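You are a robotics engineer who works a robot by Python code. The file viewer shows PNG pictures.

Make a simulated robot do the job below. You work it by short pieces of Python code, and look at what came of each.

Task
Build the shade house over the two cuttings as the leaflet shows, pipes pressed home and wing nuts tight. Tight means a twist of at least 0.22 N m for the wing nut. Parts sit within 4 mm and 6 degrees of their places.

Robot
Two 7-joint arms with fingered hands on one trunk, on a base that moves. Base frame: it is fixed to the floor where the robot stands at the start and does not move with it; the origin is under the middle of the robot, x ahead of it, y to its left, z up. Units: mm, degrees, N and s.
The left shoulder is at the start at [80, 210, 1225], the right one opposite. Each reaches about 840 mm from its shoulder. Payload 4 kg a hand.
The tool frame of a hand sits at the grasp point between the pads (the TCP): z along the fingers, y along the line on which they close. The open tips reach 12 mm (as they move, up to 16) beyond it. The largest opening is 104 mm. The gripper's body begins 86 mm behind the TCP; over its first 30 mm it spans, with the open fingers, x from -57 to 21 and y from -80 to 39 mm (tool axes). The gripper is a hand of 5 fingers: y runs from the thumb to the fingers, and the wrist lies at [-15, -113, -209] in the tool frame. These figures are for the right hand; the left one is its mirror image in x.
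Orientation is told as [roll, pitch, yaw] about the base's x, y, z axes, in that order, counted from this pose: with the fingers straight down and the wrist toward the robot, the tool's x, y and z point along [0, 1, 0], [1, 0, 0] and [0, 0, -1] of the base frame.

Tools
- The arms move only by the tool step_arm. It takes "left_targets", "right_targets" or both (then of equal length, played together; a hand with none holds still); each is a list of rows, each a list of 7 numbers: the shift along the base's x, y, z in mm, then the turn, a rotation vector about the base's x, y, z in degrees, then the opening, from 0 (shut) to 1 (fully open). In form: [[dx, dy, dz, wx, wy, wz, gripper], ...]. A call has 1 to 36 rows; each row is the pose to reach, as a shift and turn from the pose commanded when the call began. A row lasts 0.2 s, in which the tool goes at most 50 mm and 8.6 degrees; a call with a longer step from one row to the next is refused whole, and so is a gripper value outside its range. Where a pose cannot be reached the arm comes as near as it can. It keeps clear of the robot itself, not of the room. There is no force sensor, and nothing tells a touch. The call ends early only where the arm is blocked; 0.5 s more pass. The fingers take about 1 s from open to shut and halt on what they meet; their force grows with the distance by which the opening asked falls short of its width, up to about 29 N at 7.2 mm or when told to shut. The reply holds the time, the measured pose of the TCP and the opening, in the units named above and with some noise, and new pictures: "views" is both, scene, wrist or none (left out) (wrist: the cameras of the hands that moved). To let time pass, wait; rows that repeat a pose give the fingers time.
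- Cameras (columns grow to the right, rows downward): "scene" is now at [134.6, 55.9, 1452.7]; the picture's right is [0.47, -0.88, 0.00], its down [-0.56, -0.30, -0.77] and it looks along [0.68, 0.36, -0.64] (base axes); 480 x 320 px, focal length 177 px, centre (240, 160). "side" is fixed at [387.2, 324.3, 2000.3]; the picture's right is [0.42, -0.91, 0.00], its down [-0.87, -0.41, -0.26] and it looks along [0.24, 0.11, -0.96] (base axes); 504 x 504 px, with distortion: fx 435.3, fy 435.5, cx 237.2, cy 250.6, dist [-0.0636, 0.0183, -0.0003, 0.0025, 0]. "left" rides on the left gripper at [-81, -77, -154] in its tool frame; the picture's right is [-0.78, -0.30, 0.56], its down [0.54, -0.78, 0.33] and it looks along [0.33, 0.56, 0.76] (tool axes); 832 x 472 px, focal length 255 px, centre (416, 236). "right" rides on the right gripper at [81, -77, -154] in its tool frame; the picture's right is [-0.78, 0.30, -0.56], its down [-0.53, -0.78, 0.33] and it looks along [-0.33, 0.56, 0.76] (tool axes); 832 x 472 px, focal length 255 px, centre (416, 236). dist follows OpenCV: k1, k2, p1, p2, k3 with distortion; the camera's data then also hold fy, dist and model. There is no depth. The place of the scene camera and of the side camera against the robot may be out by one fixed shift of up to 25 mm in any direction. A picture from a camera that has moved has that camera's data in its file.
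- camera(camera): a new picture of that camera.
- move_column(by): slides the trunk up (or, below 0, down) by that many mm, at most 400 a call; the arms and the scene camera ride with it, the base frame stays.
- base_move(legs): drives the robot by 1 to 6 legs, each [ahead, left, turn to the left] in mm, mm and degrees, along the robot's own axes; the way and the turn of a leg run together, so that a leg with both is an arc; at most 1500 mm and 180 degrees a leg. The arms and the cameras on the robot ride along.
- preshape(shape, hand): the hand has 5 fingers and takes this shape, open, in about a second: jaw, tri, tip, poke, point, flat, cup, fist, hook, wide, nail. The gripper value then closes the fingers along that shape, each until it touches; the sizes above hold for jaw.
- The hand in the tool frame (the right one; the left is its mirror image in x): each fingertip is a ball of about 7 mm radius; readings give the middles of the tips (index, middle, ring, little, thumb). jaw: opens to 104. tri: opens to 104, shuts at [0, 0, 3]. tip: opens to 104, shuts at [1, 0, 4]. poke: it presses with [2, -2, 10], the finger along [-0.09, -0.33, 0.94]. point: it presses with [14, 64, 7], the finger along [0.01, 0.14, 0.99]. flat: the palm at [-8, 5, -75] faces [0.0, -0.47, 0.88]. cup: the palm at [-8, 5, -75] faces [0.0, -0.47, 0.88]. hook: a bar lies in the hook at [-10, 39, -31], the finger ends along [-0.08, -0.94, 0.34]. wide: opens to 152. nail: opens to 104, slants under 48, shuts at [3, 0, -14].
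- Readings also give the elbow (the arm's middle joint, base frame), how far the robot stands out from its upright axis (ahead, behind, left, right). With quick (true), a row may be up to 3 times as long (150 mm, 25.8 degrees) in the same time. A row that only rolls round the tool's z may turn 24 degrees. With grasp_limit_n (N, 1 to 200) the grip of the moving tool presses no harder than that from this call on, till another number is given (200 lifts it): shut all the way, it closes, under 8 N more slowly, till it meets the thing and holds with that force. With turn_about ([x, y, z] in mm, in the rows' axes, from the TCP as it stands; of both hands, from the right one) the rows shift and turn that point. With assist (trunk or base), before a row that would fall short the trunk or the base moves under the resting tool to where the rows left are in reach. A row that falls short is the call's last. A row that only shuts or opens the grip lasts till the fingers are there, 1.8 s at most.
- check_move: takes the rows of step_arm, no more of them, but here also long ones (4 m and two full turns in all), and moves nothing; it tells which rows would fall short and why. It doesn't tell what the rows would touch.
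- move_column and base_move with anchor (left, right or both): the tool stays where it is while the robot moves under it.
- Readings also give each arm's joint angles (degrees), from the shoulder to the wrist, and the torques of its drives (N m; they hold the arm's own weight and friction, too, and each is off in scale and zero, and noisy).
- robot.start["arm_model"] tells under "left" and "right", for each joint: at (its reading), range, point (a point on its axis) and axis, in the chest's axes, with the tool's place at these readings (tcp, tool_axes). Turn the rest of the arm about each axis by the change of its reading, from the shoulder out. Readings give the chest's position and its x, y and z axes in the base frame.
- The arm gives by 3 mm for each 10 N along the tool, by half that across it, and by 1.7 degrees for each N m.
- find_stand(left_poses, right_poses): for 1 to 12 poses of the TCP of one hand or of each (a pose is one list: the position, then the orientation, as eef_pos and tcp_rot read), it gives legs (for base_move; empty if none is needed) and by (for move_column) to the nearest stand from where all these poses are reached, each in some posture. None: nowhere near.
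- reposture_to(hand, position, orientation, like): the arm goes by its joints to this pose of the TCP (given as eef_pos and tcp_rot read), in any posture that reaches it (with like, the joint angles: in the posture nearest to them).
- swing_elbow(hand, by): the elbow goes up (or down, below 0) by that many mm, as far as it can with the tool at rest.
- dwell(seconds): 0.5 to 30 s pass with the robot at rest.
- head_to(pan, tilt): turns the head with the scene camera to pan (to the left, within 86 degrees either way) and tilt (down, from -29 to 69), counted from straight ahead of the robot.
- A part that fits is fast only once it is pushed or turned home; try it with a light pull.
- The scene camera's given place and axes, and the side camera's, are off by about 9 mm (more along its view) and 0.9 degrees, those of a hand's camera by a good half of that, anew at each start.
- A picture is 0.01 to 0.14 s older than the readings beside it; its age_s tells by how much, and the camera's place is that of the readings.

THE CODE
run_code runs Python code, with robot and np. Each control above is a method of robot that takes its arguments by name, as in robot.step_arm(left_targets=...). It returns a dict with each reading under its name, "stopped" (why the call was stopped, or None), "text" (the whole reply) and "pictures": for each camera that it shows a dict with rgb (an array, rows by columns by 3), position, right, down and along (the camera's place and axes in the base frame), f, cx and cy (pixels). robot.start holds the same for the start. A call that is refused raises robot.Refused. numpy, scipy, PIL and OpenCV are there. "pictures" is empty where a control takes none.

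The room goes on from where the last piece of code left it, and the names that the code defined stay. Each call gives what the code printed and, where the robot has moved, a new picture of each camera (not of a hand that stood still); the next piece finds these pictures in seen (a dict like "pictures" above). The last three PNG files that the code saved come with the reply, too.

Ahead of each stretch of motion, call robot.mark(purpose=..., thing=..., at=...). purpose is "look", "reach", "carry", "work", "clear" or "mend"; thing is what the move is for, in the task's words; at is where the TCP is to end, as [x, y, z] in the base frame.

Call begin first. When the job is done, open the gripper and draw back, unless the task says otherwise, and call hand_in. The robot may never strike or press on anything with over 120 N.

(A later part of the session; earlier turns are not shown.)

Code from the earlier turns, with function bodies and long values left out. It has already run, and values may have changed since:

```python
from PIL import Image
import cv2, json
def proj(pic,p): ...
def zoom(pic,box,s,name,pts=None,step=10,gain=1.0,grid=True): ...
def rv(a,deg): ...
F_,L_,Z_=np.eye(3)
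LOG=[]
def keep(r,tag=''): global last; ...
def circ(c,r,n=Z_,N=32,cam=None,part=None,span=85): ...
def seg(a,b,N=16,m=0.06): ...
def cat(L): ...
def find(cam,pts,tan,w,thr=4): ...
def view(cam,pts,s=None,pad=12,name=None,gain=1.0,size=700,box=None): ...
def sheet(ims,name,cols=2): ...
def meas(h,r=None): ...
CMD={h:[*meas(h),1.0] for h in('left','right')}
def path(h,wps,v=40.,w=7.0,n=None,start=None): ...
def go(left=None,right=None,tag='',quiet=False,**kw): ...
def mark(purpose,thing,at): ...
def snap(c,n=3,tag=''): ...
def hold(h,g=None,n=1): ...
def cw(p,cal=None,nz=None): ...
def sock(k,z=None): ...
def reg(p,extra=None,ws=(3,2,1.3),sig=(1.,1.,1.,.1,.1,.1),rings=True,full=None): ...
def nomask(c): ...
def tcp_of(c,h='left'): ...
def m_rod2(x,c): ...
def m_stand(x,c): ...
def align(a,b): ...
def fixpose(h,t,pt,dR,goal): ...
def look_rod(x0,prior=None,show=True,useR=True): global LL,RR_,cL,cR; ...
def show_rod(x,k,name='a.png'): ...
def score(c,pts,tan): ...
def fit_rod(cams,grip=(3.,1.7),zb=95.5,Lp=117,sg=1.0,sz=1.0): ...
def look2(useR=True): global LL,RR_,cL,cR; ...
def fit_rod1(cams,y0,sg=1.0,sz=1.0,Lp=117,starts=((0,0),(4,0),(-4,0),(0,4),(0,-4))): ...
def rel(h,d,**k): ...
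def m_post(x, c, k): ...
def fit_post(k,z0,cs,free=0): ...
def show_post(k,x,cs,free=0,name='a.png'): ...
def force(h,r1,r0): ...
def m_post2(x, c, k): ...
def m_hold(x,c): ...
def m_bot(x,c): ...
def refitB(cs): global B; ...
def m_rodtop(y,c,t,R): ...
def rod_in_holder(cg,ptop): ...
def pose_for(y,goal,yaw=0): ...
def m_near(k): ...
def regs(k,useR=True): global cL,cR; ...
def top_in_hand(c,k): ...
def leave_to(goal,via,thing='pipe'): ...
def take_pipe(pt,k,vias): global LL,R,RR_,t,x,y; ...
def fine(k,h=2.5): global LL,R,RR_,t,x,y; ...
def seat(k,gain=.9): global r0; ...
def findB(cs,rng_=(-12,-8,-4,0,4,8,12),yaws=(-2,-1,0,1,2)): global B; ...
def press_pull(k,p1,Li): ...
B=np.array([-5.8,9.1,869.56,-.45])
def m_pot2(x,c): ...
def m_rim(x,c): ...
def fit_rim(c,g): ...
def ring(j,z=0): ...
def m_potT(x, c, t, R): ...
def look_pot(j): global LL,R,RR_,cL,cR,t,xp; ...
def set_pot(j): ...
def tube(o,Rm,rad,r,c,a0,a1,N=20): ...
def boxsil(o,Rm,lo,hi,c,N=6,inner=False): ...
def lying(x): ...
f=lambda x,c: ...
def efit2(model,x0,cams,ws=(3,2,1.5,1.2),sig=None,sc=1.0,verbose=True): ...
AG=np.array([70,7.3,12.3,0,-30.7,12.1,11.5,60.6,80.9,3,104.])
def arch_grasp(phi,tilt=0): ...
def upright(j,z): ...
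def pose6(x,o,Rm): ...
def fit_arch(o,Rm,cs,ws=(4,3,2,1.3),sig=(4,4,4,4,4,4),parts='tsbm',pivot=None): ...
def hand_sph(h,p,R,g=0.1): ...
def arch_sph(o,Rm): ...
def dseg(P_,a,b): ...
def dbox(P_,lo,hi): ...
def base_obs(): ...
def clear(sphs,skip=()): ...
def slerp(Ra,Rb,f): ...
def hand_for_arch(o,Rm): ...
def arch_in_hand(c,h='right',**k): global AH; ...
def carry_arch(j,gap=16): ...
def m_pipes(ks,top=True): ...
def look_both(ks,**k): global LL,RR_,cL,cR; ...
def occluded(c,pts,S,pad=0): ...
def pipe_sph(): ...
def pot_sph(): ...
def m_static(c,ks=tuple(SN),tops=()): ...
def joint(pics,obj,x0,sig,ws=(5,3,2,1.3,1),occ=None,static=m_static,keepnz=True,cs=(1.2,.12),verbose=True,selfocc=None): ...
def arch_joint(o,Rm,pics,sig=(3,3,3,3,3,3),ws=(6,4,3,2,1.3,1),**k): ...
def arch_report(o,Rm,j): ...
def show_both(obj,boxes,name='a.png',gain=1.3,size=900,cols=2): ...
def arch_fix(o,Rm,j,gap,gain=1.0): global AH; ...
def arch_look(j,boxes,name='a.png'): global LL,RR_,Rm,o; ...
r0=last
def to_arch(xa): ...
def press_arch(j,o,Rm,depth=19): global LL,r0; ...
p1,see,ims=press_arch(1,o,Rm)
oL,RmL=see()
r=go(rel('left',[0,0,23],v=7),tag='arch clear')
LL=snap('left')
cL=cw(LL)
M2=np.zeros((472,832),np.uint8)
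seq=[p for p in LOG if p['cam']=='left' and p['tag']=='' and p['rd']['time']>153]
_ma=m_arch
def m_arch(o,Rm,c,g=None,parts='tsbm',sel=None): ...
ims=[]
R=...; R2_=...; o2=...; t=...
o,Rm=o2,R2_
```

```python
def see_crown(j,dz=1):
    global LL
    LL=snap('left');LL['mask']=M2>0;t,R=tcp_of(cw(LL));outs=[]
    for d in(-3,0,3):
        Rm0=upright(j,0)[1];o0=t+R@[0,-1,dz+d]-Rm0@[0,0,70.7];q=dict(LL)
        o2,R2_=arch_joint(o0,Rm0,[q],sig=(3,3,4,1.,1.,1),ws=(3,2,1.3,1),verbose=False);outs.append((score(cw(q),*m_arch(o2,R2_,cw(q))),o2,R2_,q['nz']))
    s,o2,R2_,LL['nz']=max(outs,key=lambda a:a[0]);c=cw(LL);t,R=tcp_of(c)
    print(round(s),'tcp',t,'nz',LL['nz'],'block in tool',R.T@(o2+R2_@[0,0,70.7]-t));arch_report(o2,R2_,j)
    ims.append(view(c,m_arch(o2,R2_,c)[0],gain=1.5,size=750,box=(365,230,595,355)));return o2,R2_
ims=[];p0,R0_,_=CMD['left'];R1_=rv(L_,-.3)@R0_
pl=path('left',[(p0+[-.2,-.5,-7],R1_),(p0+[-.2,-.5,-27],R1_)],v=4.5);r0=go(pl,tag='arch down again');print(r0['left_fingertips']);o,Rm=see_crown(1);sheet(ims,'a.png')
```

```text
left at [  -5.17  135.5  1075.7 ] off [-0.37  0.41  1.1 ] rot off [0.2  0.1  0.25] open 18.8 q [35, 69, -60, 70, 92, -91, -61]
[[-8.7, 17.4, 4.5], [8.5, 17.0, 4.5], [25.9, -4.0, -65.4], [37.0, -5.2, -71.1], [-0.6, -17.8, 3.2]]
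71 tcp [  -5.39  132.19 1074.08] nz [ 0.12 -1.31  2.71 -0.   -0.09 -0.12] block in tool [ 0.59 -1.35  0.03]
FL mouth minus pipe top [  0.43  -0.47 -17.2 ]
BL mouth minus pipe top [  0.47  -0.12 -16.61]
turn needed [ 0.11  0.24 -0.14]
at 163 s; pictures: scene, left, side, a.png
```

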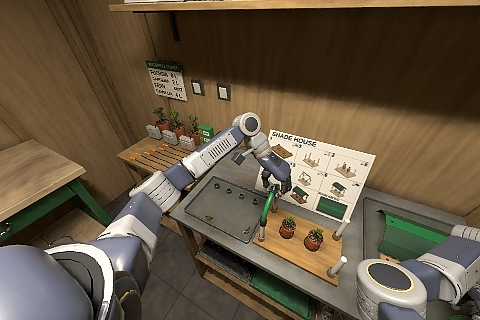

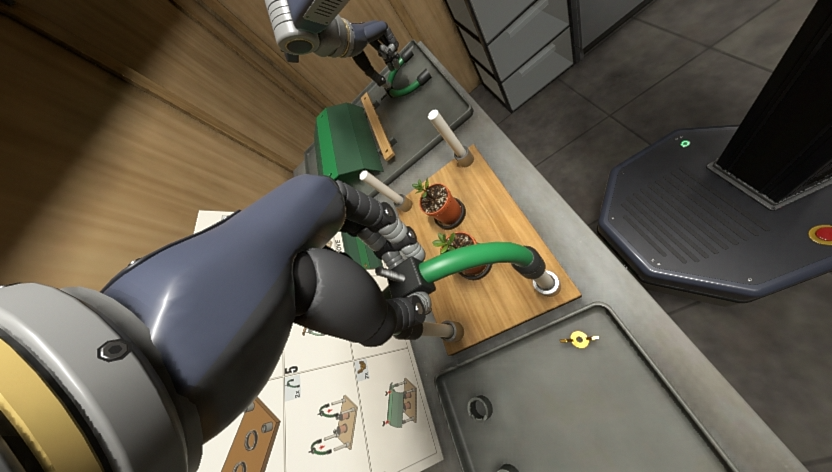

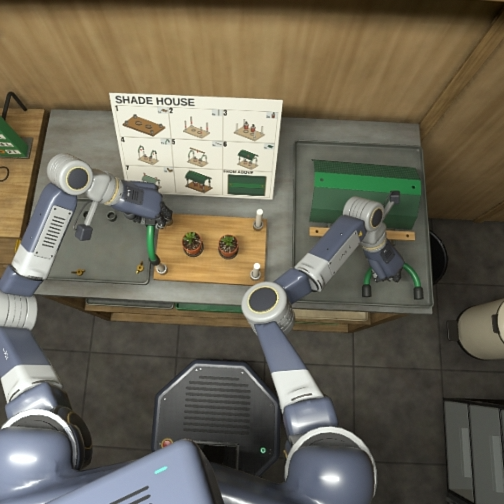

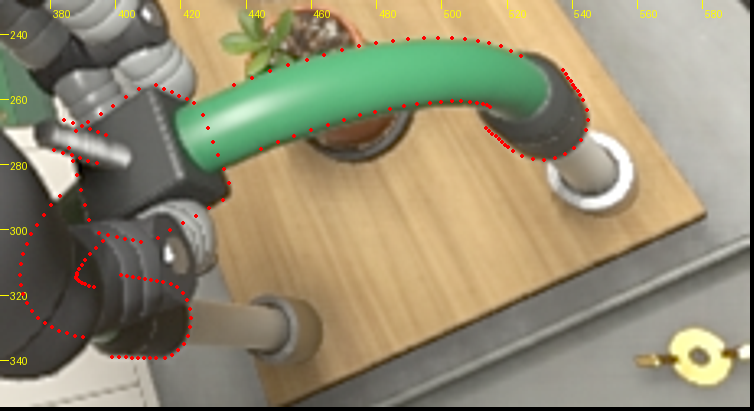

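```python
p0=CMD['left'][0].copy();mark('work','arch',p0-[0,0,6])
pl=path('left',[(np.r_[p0[:2]+[0,1],1048],)],v=4.5)
r=go(hold('left')+pl+pl[-1:]*2,grasp_limit_n=200,tag='press crown');print('force',force('left',r,r0),r['left_fingertips']);o,Rm=see_crown(1,-2)
zn=meas('left')[0][2]
r=go(path('left',[(np.r_[p0[:2],zn+9],)],n=6),grasp_limit_n=8,tag='pull crown');print('force',force('left',r,r0),r['left_fingertips']);o,Rm=see_crown(1,0)
sheet(ims,'a.png')
```

```text
left at [  -1.52  134.65 1046.6 ] off [ 3.28 -1.44 -1.4 ] rot off [ 0.2  -0.2   0.15] open 9.5 q [35, 66, -61, 68, 89, -89, -64]
force [-2.86 -0.1   1.2 ] [[-7.7, 7.5, 1.9], [8.6, 1.0, -2.6], [25.2, -4.1, -65.5], [37.0, -5.2, -71.1], [-1.8, 0.4, -1.7]]
33 tcp [  -2.31  131.13 1045.95] nz [ 0.89 -2.11  2.59 -0.04  0.   -0.17] block in tool [-2.65 -3.72 -6.99]
FL mouth minus pipe top [  1.59  -0.71 -39.24]
BL mouth minus pipe top [  1.59  -1.98 -36.74]
turn needed [1.43 1.01 0.53]
left at [  -3.82  135.37 1056.2 ] off [0.98 0.29 0.6 ] rot off [0.3  0.1  0.25] open 3.0 q [35, 67, -60, 69, 90, -90, -63]
force [-0.25  0.33  1.84] [[-8.5, 8.1, 4.6], [8.7, 5.3, 3.3], [25.1, -4.9, -64.9], [37.4, -6.4, -69.7], [-0.7, -4.3, 0.5]]
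34 tcp [  -4.31  131.38 1054.18] nz [-0.15 -1.53  1.78 -0.01 -0.03 -0.07] block in tool [1.62 0.52 6.15]
FL mouth minus pipe top [  2.32  -4.74 -43.05]
BL mouth minus pipe top [  2.33  -6.81 -42.72]
turn needed [1.69 0.11 0.85]
at 167 s; pictures: scene, left, side, a.png
```

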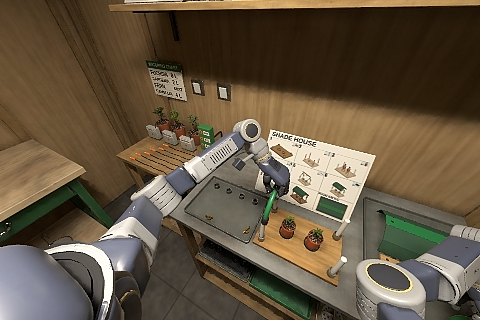

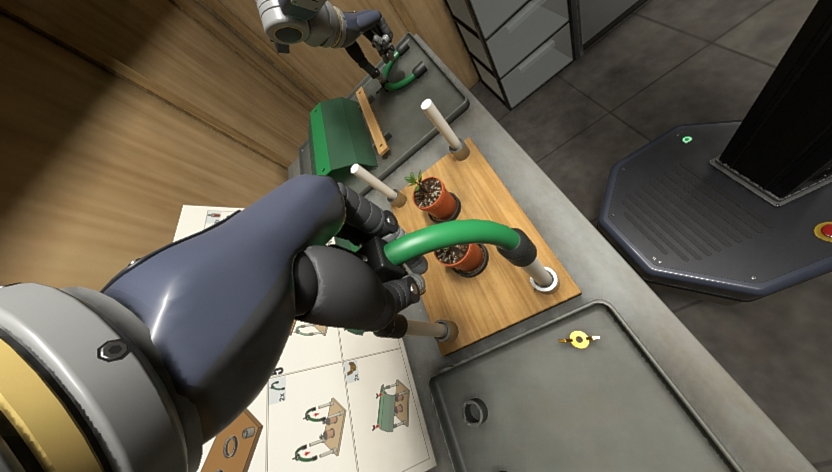

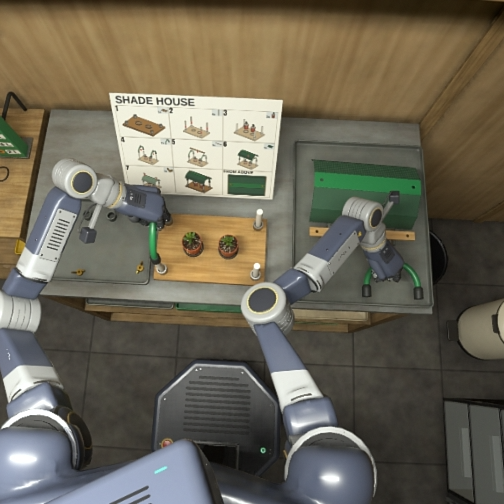

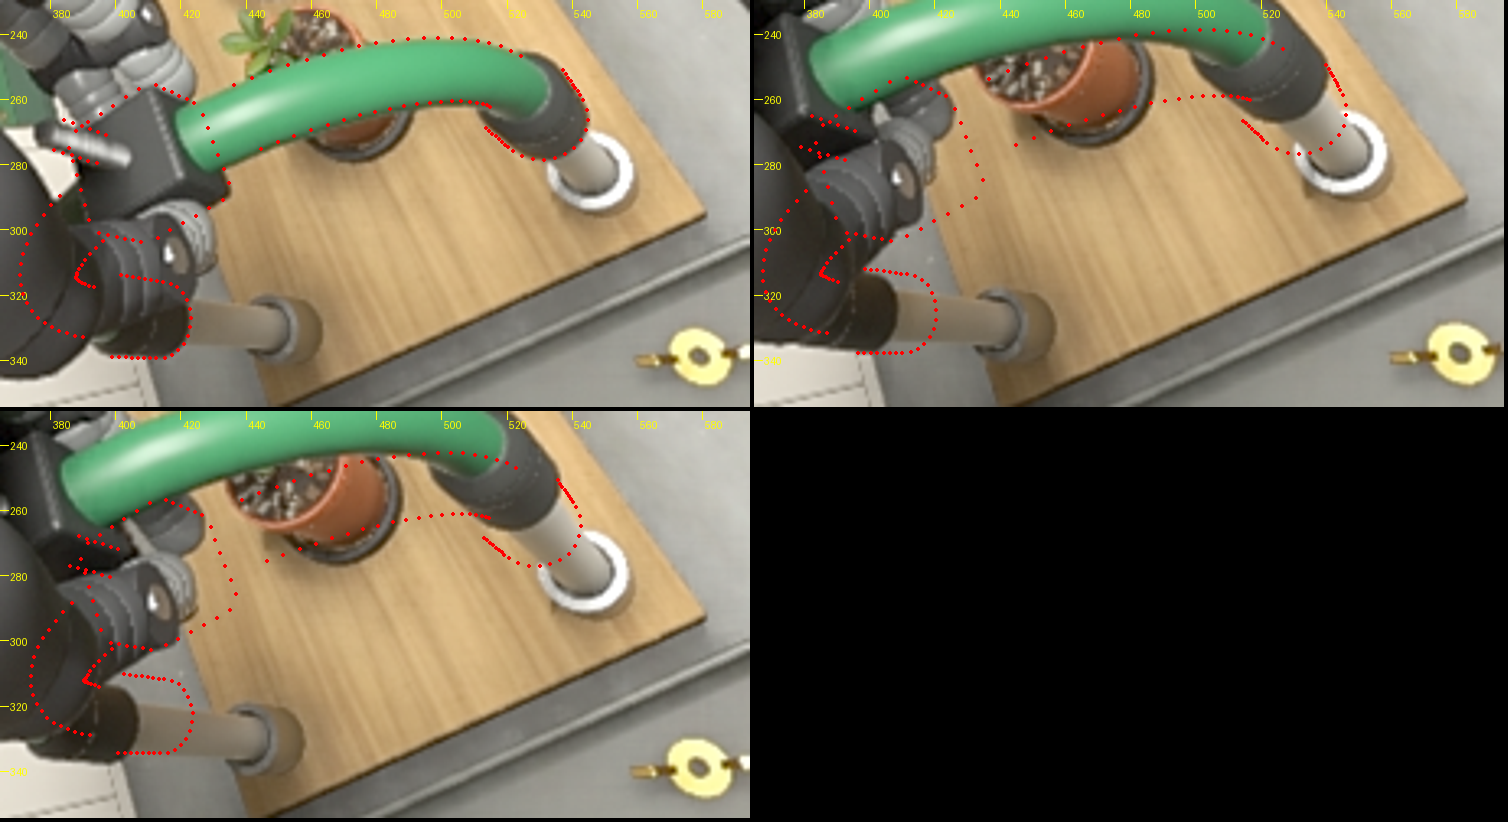

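```python
seq=[p for p in LOG if p['cam']=='left' and p['tag']==''][-2:];ims=[]
M3=np.zeros((472,832),np.uint8)
cv2.fillPoly(M3,[np.array([(0,275),(100,280),(180,225),(290,168),(345,172),(395,205),(395,228),(365,240),(360,262),(385,280),(405,262),(425,255),(428,300),(392,318),(370,335),(295,335),(275,400),(205,472),(0,472)])],1)
for p in seq:
    p['mask']=M3>0;outs=[]
    for dz in(-22,-17,-12):
        for tl in(0,3,6,9):
            o0,Rm0=upright(1,B[2]+120-AG[4]+dz);m=o0+[0,0,-15];Q=rv(F_,tl);o0=m+Q@(o0-m);Rm0=Q@Rm0;c=cw(p)
            pts,tan=m_arch(o0,Rm0,c);e,n,ok=find(c,pts,tan,3);outs.append(((np.exp(-.5*(((proj(c,pts)-e)*n).sum(1)/1.5)**2)*ok).sum(),o0,Rm0))
    outs.sort(key=lambda a:-a[0]);res_=[]
    for _,o0,Rm0 in outs[:4]:
        q=dict(p);o2,R2_=arch_joint(o0,Rm0,[q],sig=(3,3,4,3,2,1),ws=(4,3,2,1.3,1),verbose=False);res_.append((score(cw(q),*m_arch(o2,R2_,cw(q))),o2,R2_,q['nz']))
    s,o2,R2_,p['nz']=max(res_,key=lambda a:a[0]);c=cw(p);t,R=tcp_of(c)
    print(p['rd']['time'],round(s),'tcp',t,'block in tool',R.T@(o2+R2_@[0,0,70.7]-t));arch_report(o2,R2_,1)
    ims.append(view(c,m_arch(o2,R2_,c)[0],gain=1.7,size=850,box=(335,195,595,355)))
sheet(ims,'b.png');o,Rm=o2,R2_
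sheet([zoom(snap('scene'),(235,140,320,260),7,None,gain=1.3),zoom(snap('side'),(120,180,200,290),7,None)],'c.png')
```

```text
165.2 55 tcp [  -2.38  131.1  1045.78] block in tool [ -2.14   7.48 -30.57]
FL mouth minus pipe top [  0.62   0.9  -14.38]
BL mouth minus pipe top [  0.64  -0.08 -13.8 ]
turn needed [-5.94  0.3   0.39]
166.9 51 tcp [  -4.32  131.27 1053.88] block in tool [ -2.84   8.19 -27.31]
FL mouth minus pipe top [  1.14  -1.47 -11.72]
BL mouth minus pipe top [ 1.09 -0.64 -6.84]
turn needed [-5.39  2.03 -0.43]
at 167 s; pictures: b.png, c.png
```

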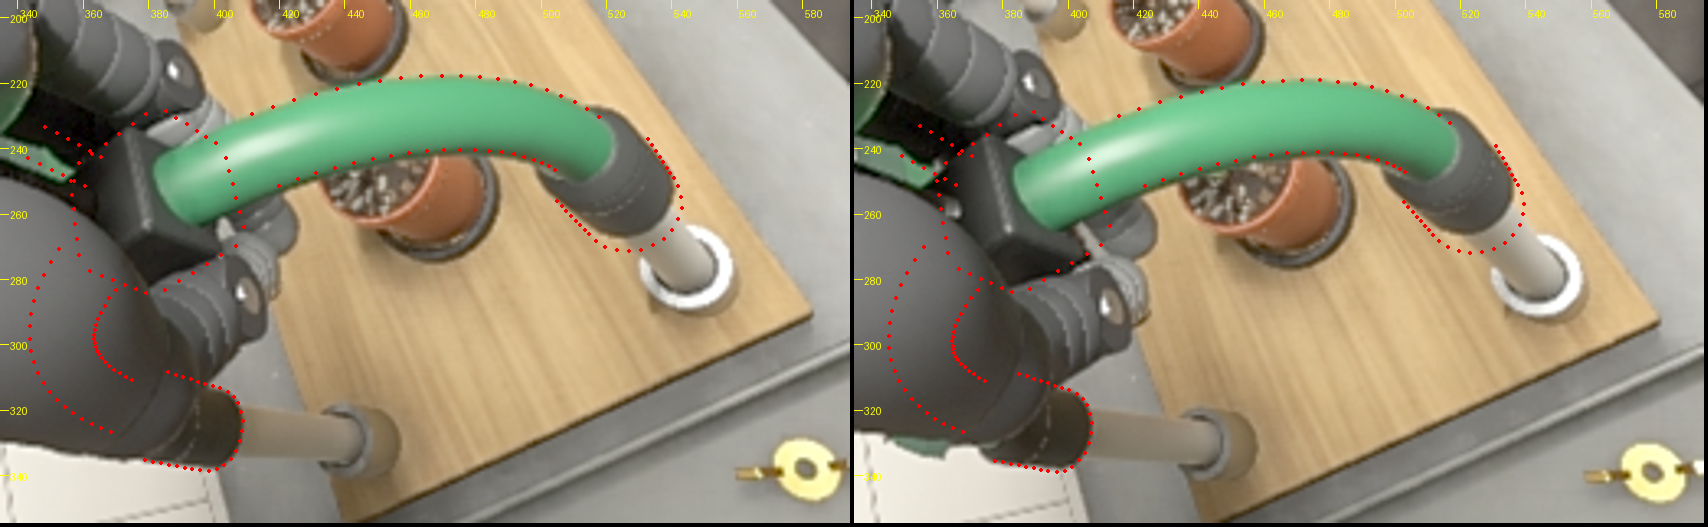

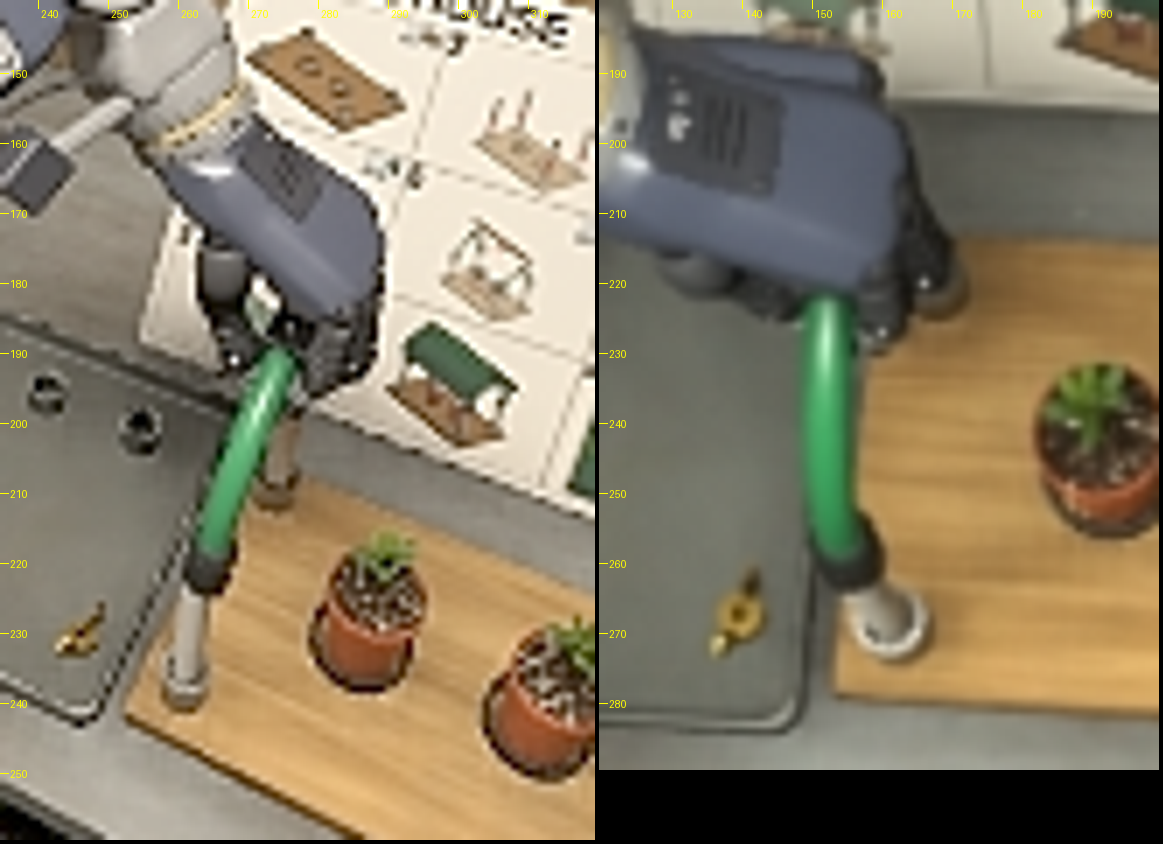

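```python
from scipy.ndimage import distance_transform_edt
def edge_dt(c,thr=12):
    g=np.sqrt(sum(cv2.Sobel(c['f32'][...,i],cv2.CV_32F,a,1-a)**2 for i in range(3) for a in(0,1)))/8
    return g
ims=[]
for p in seq:
    outs=[];c=cw(p);t,R=tcp_of(c)
    hand=[((373,266) ,[12.1,11.5,80.9]),]
    for dz in(-14,-9,-4,1,6):
        for tl in(0,3,6):
          for pt in(-3,0,3):
            o0,Rm0=upright(1,B[2]+120-AG[4]+dz);m=o0+[0,0,-25];Q=rv(F_,tl)@rv(L_,pt);o0=m+Q@(o0-m);Rm0=Q@Rm0
            pts,tan=m_arch(o0,Rm0,c);e,n,ok=find(c,pts,tan,3);outs.append(((np.exp(-.5*(((proj(c,pts)-e)*n).sum(1)/1.5)**2)*ok).sum(),o0,Rm0,(dz,tl,pt)))
    outs.sort(key=lambda a:-a[0]);res_=[]
    for _,o0,Rm0,nm in outs[:8]:
        q=dict(p);o2,R2_=arch_joint(o0,Rm0,[q],sig=(3,3,4,3,3,2),ws=(3,2,1.3,1),verbose=False);res_.append((score(cw(q),*m_arch(o2,R2_,cw(q))),o2,R2_,q['nz'],nm))
    print([(round(a[0]),a[4]) for a in res_])
    s,o2,R2_,p['nz'],_=max(res_,key=lambda a:a[0]);c=cw(p);t,R=tcp_of(c)
    print(p['rd']['time'],round(s),'tcp',t,'block in tool',R.T@(o2+R2_@[0,0,70.7]-t));arch_report(o2,R2_,1)
    ims.append(view(c,np.r_[m_arch(o2,R2_,c)[0],m_pipes(['FL','BL'])(c)[0]],gain=1.7,size=850,box=(335,195,595,355)))
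sheet(ims,'a.png');o,Rm=o2,R2_
```

```text
[(48, (-9, 3, 3)), (55, (-14, 6, 0)), (58, (-14, 6, 3)), (48, (-9, 3, 0)), (59, (-9, 6, 3)), (43, (-14, 3, -3)), (48, (-14, 3, 0)), (45, (1, 0, 3))]
165.2 59 tcp [  -2.38  131.05 1045.88] block in tool [  2.67   5.41 -34.12]
FL mouth minus pipe top [ 0.08 -0.92 -7.2 ]
BL mouth minus pipe top [ -0.05  -0.59 -13.95]
turn needed [-4.14 -2.73 -0.04]
[(50, (-9, 6, -3)), (45, (1, 3, 3)), (54, (-9, 6, 0)), (47, (-4, 3, -3)), (46, (-9, 3, -3)), (41, (-14, 6, -3)), (57, (-4, 6, 0)), (58, (-4, 6, 3))]
166.9 58 tcp [  -4.33  131.27 1053.91] block in tool [  3.46   5.15 -32.25]
FL mouth minus pipe top [ 0.34 -4.05 -2.21]
BL mouth minus pipe top [ 0.29 -1.25 -7.02]
turn needed [-2.81 -1.97 -1.1 ]
at 167 s; pictures: a.png
```

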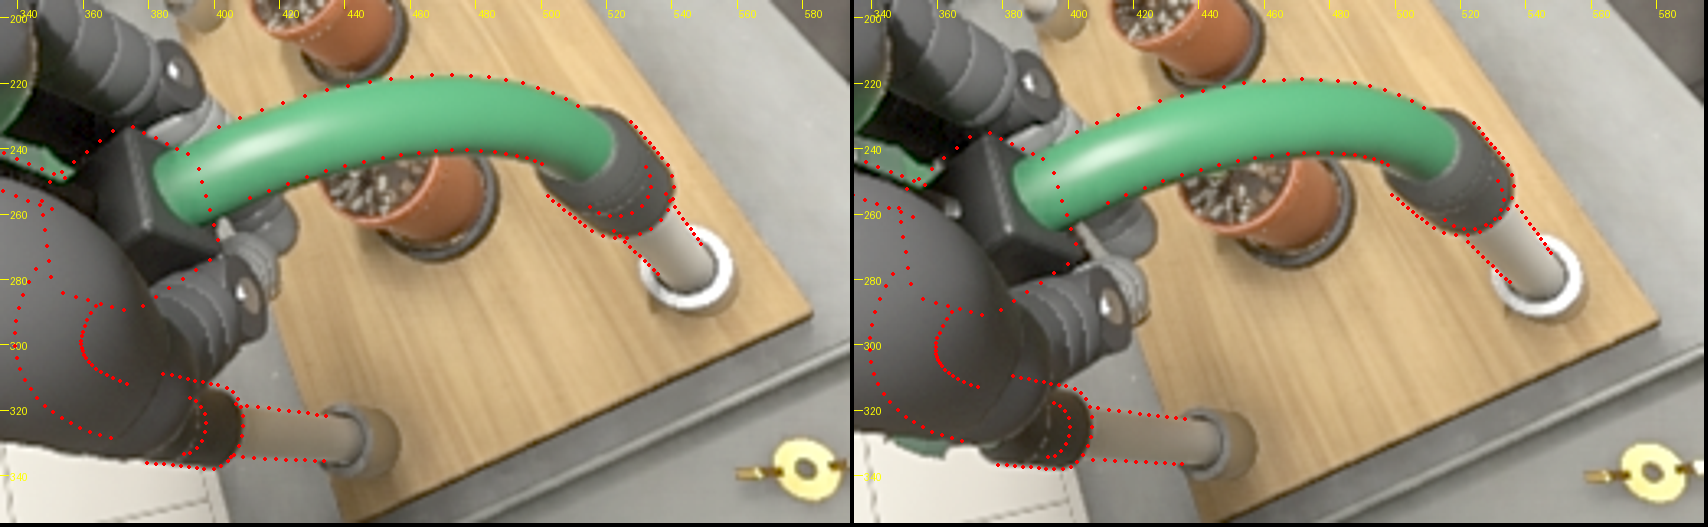

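```python
p0=CMD['left'][0].copy();mark('mend','arch',p0-[0,0,14]);r0=last
r=go(path('left',[(p0+[1.5,.5,-13],)],v=3.5),tag='arch back');print('force',force('left',r,r0),r['left_fingertips'])
La=snap('left');zoom(La,(335,195,595,355),4,'a.png',gain=1.7)
def fit_crown(p,dzs,tls=(0,3,6),pts_=(-3,0,3),j=1,mask=M3,top=5):
    p['mask']=mask>0;outs=[];c=cw(p)
    for dz in dzs:
        for tl in tls:
          for pt in pts_:
            o0,Rm0=upright(j,B[2]+120-AG[4]+dz);m=o0+[0,0,-25];Q=rv(F_,tl)@rv(L_,pt);o0=m+Q@(o0-m);Rm0=Q@Rm0
            pts,tan=m_arch(o0,Rm0,c);e,n,ok=find(c,pts,tan,3);outs.append(((np.exp(-.5*(((proj(c,pts)-e)*n).sum(1)/1.5)**2)*ok).sum(),o0,Rm0))
    outs.sort(key=lambda a:-a[0]);res_=[]
    for _,o0,Rm0 in outs[:top]:
        q=dict(p);o2,R2_=arch_joint(o0,Rm0,[q],sig=(3,3,4,2,2,1),ws=(3,2,1.3,1),verbose=False);res_.append((score(cw(q),*m_arch(o2,R2_,cw(q))),o2,R2_,q['nz']))
    s,o2,R2_,p['nz']=max(res_,key=lambda a:a[0]);c=cw(p);t,R=tcp_of(c)
    print(p['rd']['time'],round(s),'tcp',t,'nz',p['nz'],'block in tool',R.T@(o2+R2_@[0,0,70.7]-t));arch_report(o2,R2_,j)
    return o2,R2_,view(c,np.r_[m_arch(o2,R2_,c)[0],m_pipes(['FL','BL'] if j==1 else ['FR','BR'])(c)[0]],gain=1.7,size=850,box=(335,195,595,355))
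o,Rm,im=fit_crown(La,(-21,-17,-12,-7,-2));im.save('a.png')
```

```text
left at [   0.92  133.75 1047.5 ] off [ 4.22 -1.83  4.9 ] rot off [ 0.1  -0.3   0.25] open 0.3 q [35, 66, -62, 68, 90, -89, -64]
force [ -5.15   1.19 -11.65] [[-9.0, 7.2, 4.1], [9.1, 4.8, 2.1], [24.8, -4.2, -65.1], [37.4, -6.4, -69.7], [-1.5, -4.1, 1.7]]
168.6 59 tcp [  -0.75  130.18 1047.04] nz [ 0.32 -2.05  2.06  0.03 -0.08 -0.12] block in tool [  2.96   5.08 -32.76]
FL mouth minus pipe top [ 0.48 -5.73 -6.5 ]
BL mouth minus pipe top [  0.2   -0.55 -15.07]
turn needed [-3.08 -3.54 -2.03]
at 169 s; pictures: scene, left, side, a.png
```

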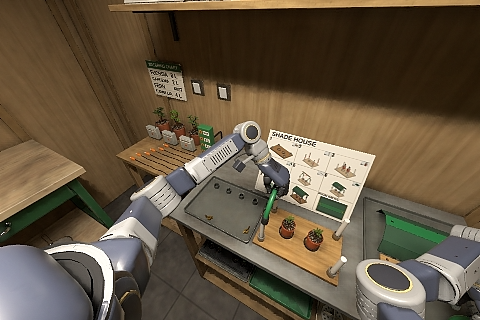

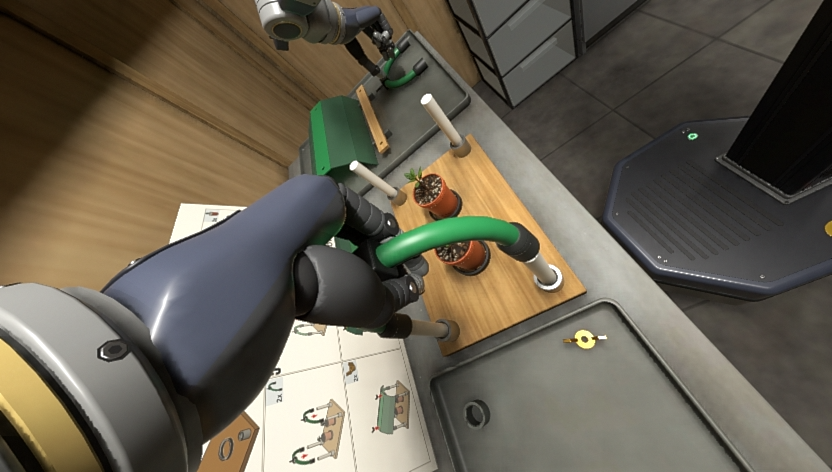

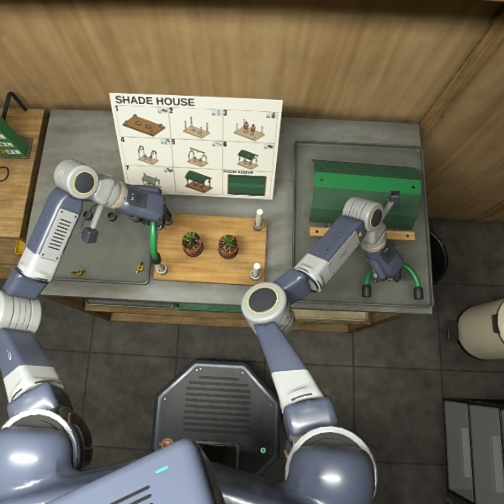

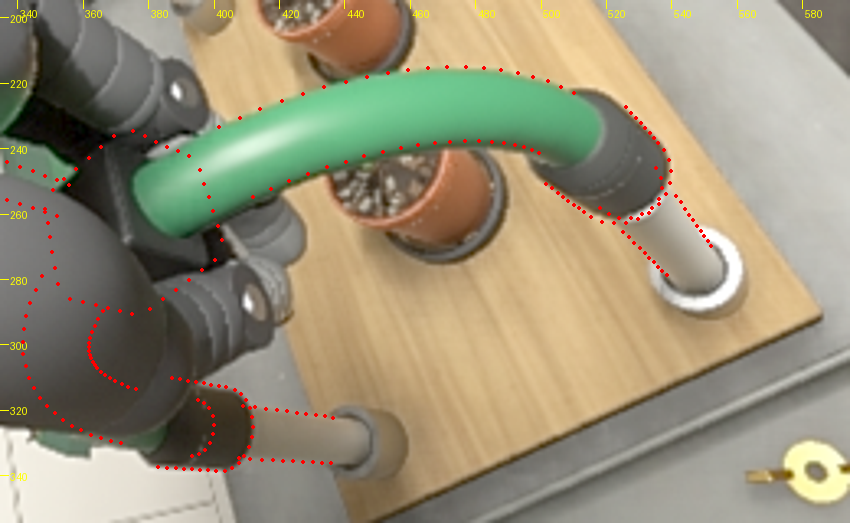

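```python
P={c:snap(c,6) for c in ('left','right','scene','side')}
Image.fromarray(P['left']['rgb']).resize((1664,944),Image.BICUBIC).save('a_left.png')
pts=np.array([sock(k,989.5) for k in ('FL','BL')]+[sock(k,1105) for k in ('FL','BL')]+[sock(k,900) for k in ('FL','BL')])
ims=[]
for c in ('scene','side'):
    cc=cw(P[c]);print(c,cc['position'] if 'position' in cc else cc.keys(),proj(cc,pts))
    ims.append(view(cc,pts,size=800,pad=15))
sheet(ims,'a_fix.png')
Image.fromarray(P['right']['rgb']).resize((1664,944),Image.BICUBIC).save('a_right.png')
```

```text
scene [-396.11   47.76 1534.85] [[  553.81 -1851.71]
 [  422.05  -549.46]
 [ -130.13  3028.97]
 [  643.28 -1682.77]
 [  370.82  -545.84]
 [  368.21  -273.62]]
side [-318.62  -84.25 2016.56] [[ -143.4   -132.03]
 [  -77.44  -297.98]
 [-1188.3  -1392.62]
 [ -792.54 -1702.23]
 [  -41.09     2.84]
 [    1.73  -131.23]]
at 169 s; pictures: a_left.png, a_fix.png, a_right.png
```

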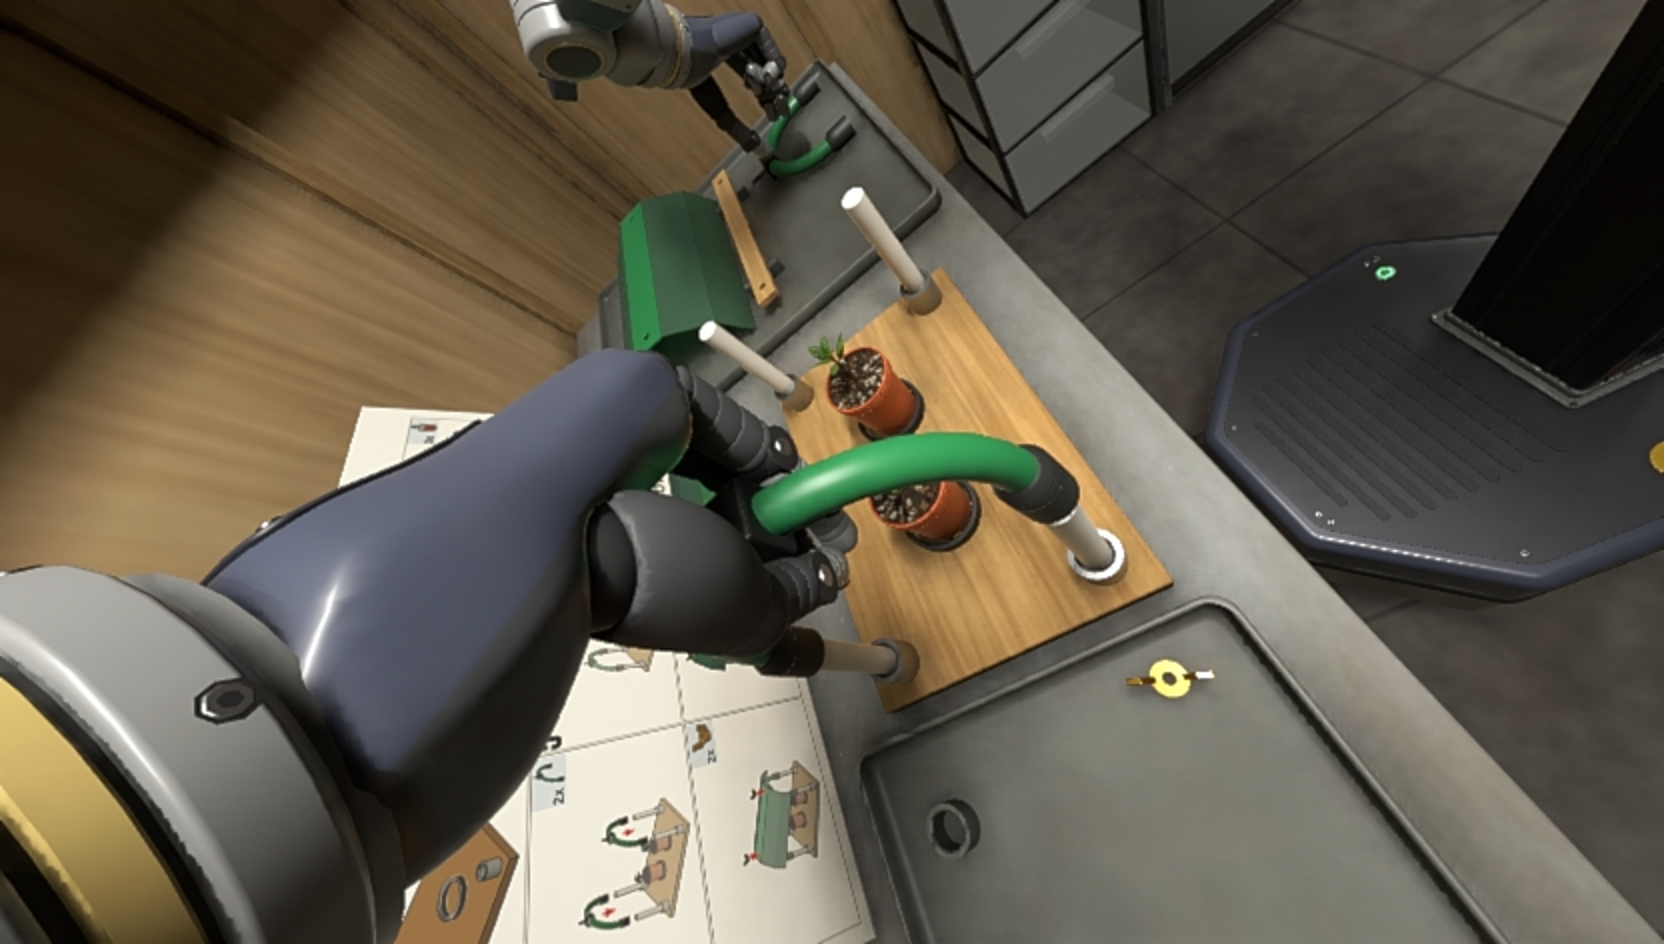

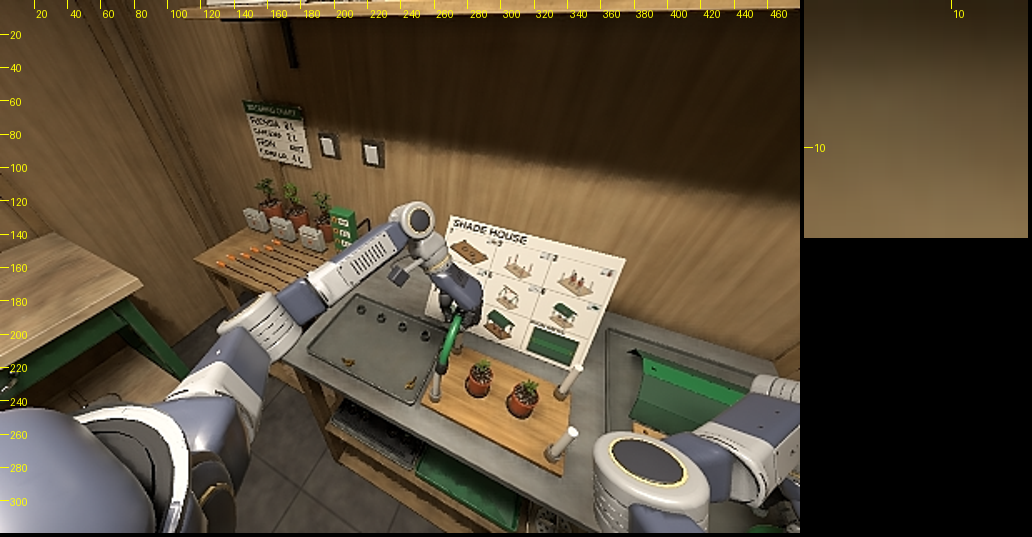

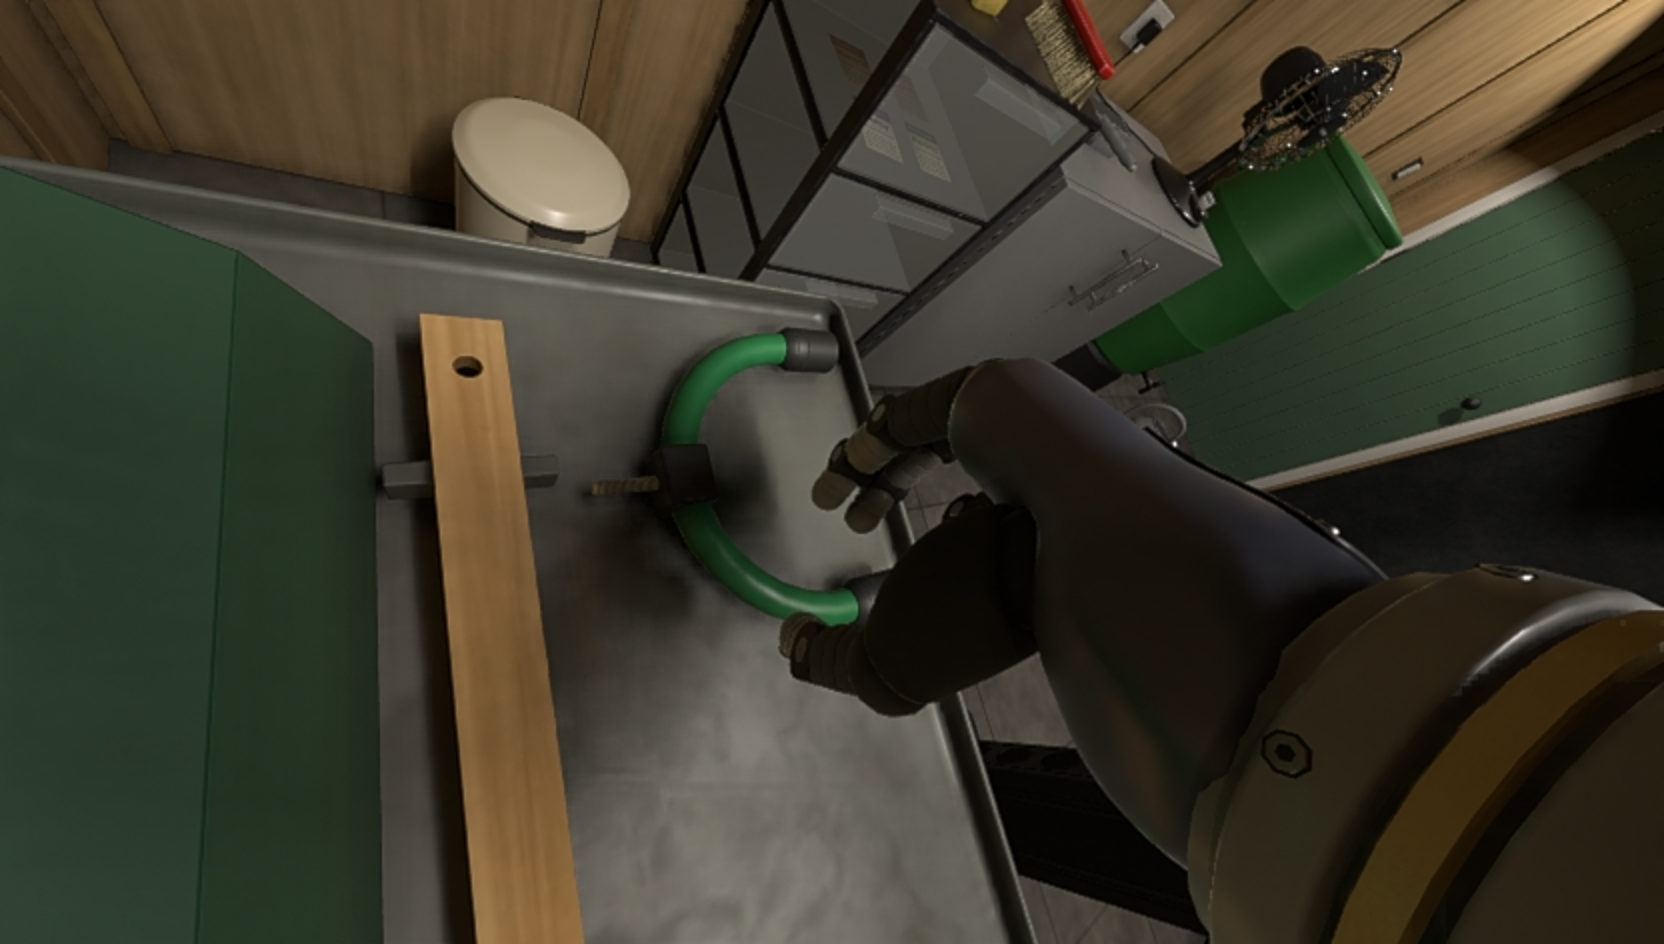

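```python
pts=np.array([sock(k,z) for k in ('FL','BL') for z in (120,230,20)])
ims=[]
for c in ('scene','side'):
    cc=cw(P[c]);u=proj(cc,pts);box=(u[:,0].min()-20,u[:,1].min()-10,u[:,0].max()+20,u[:,1].max()+10)
    ims.append(zoom(cc,box,7,None,gain=1.4))
sheet(ims,'b_fix.png')
cl=reg(P['left'],m_pipes(['FL','BL','FR','BR'],top=False),rings=False)
top=np.r_[circ(sock('FL',120),8,N=24)[0],circ(sock('BL',120),8,N=24)[0]]
sheet([zoom(cl,(480,205,580,305),8,None,gain=1.6),zoom(cl,(480,205,580,305),8,None,gain=1.6,pts=proj(cl,top)),zoom(cl,(360,290,470,360),7,None,gain=2),zoom(cl,(360,290,470,360),7,None,gain=2,pts=proj(cl,top))],'b_left.png')
zoom(cl,(320,180,450,320),7,'b_hand.png',gain=2)
print(cl['position'])
```

```text
reg left [-0.3  -2.52  1.91 -0.02 -0.01 -0.11] n 217 med 0.17
[ -82.36  208.96 1195.21]
at 169 s; pictures: b_fix.png, b_left.png, b_hand.png
```

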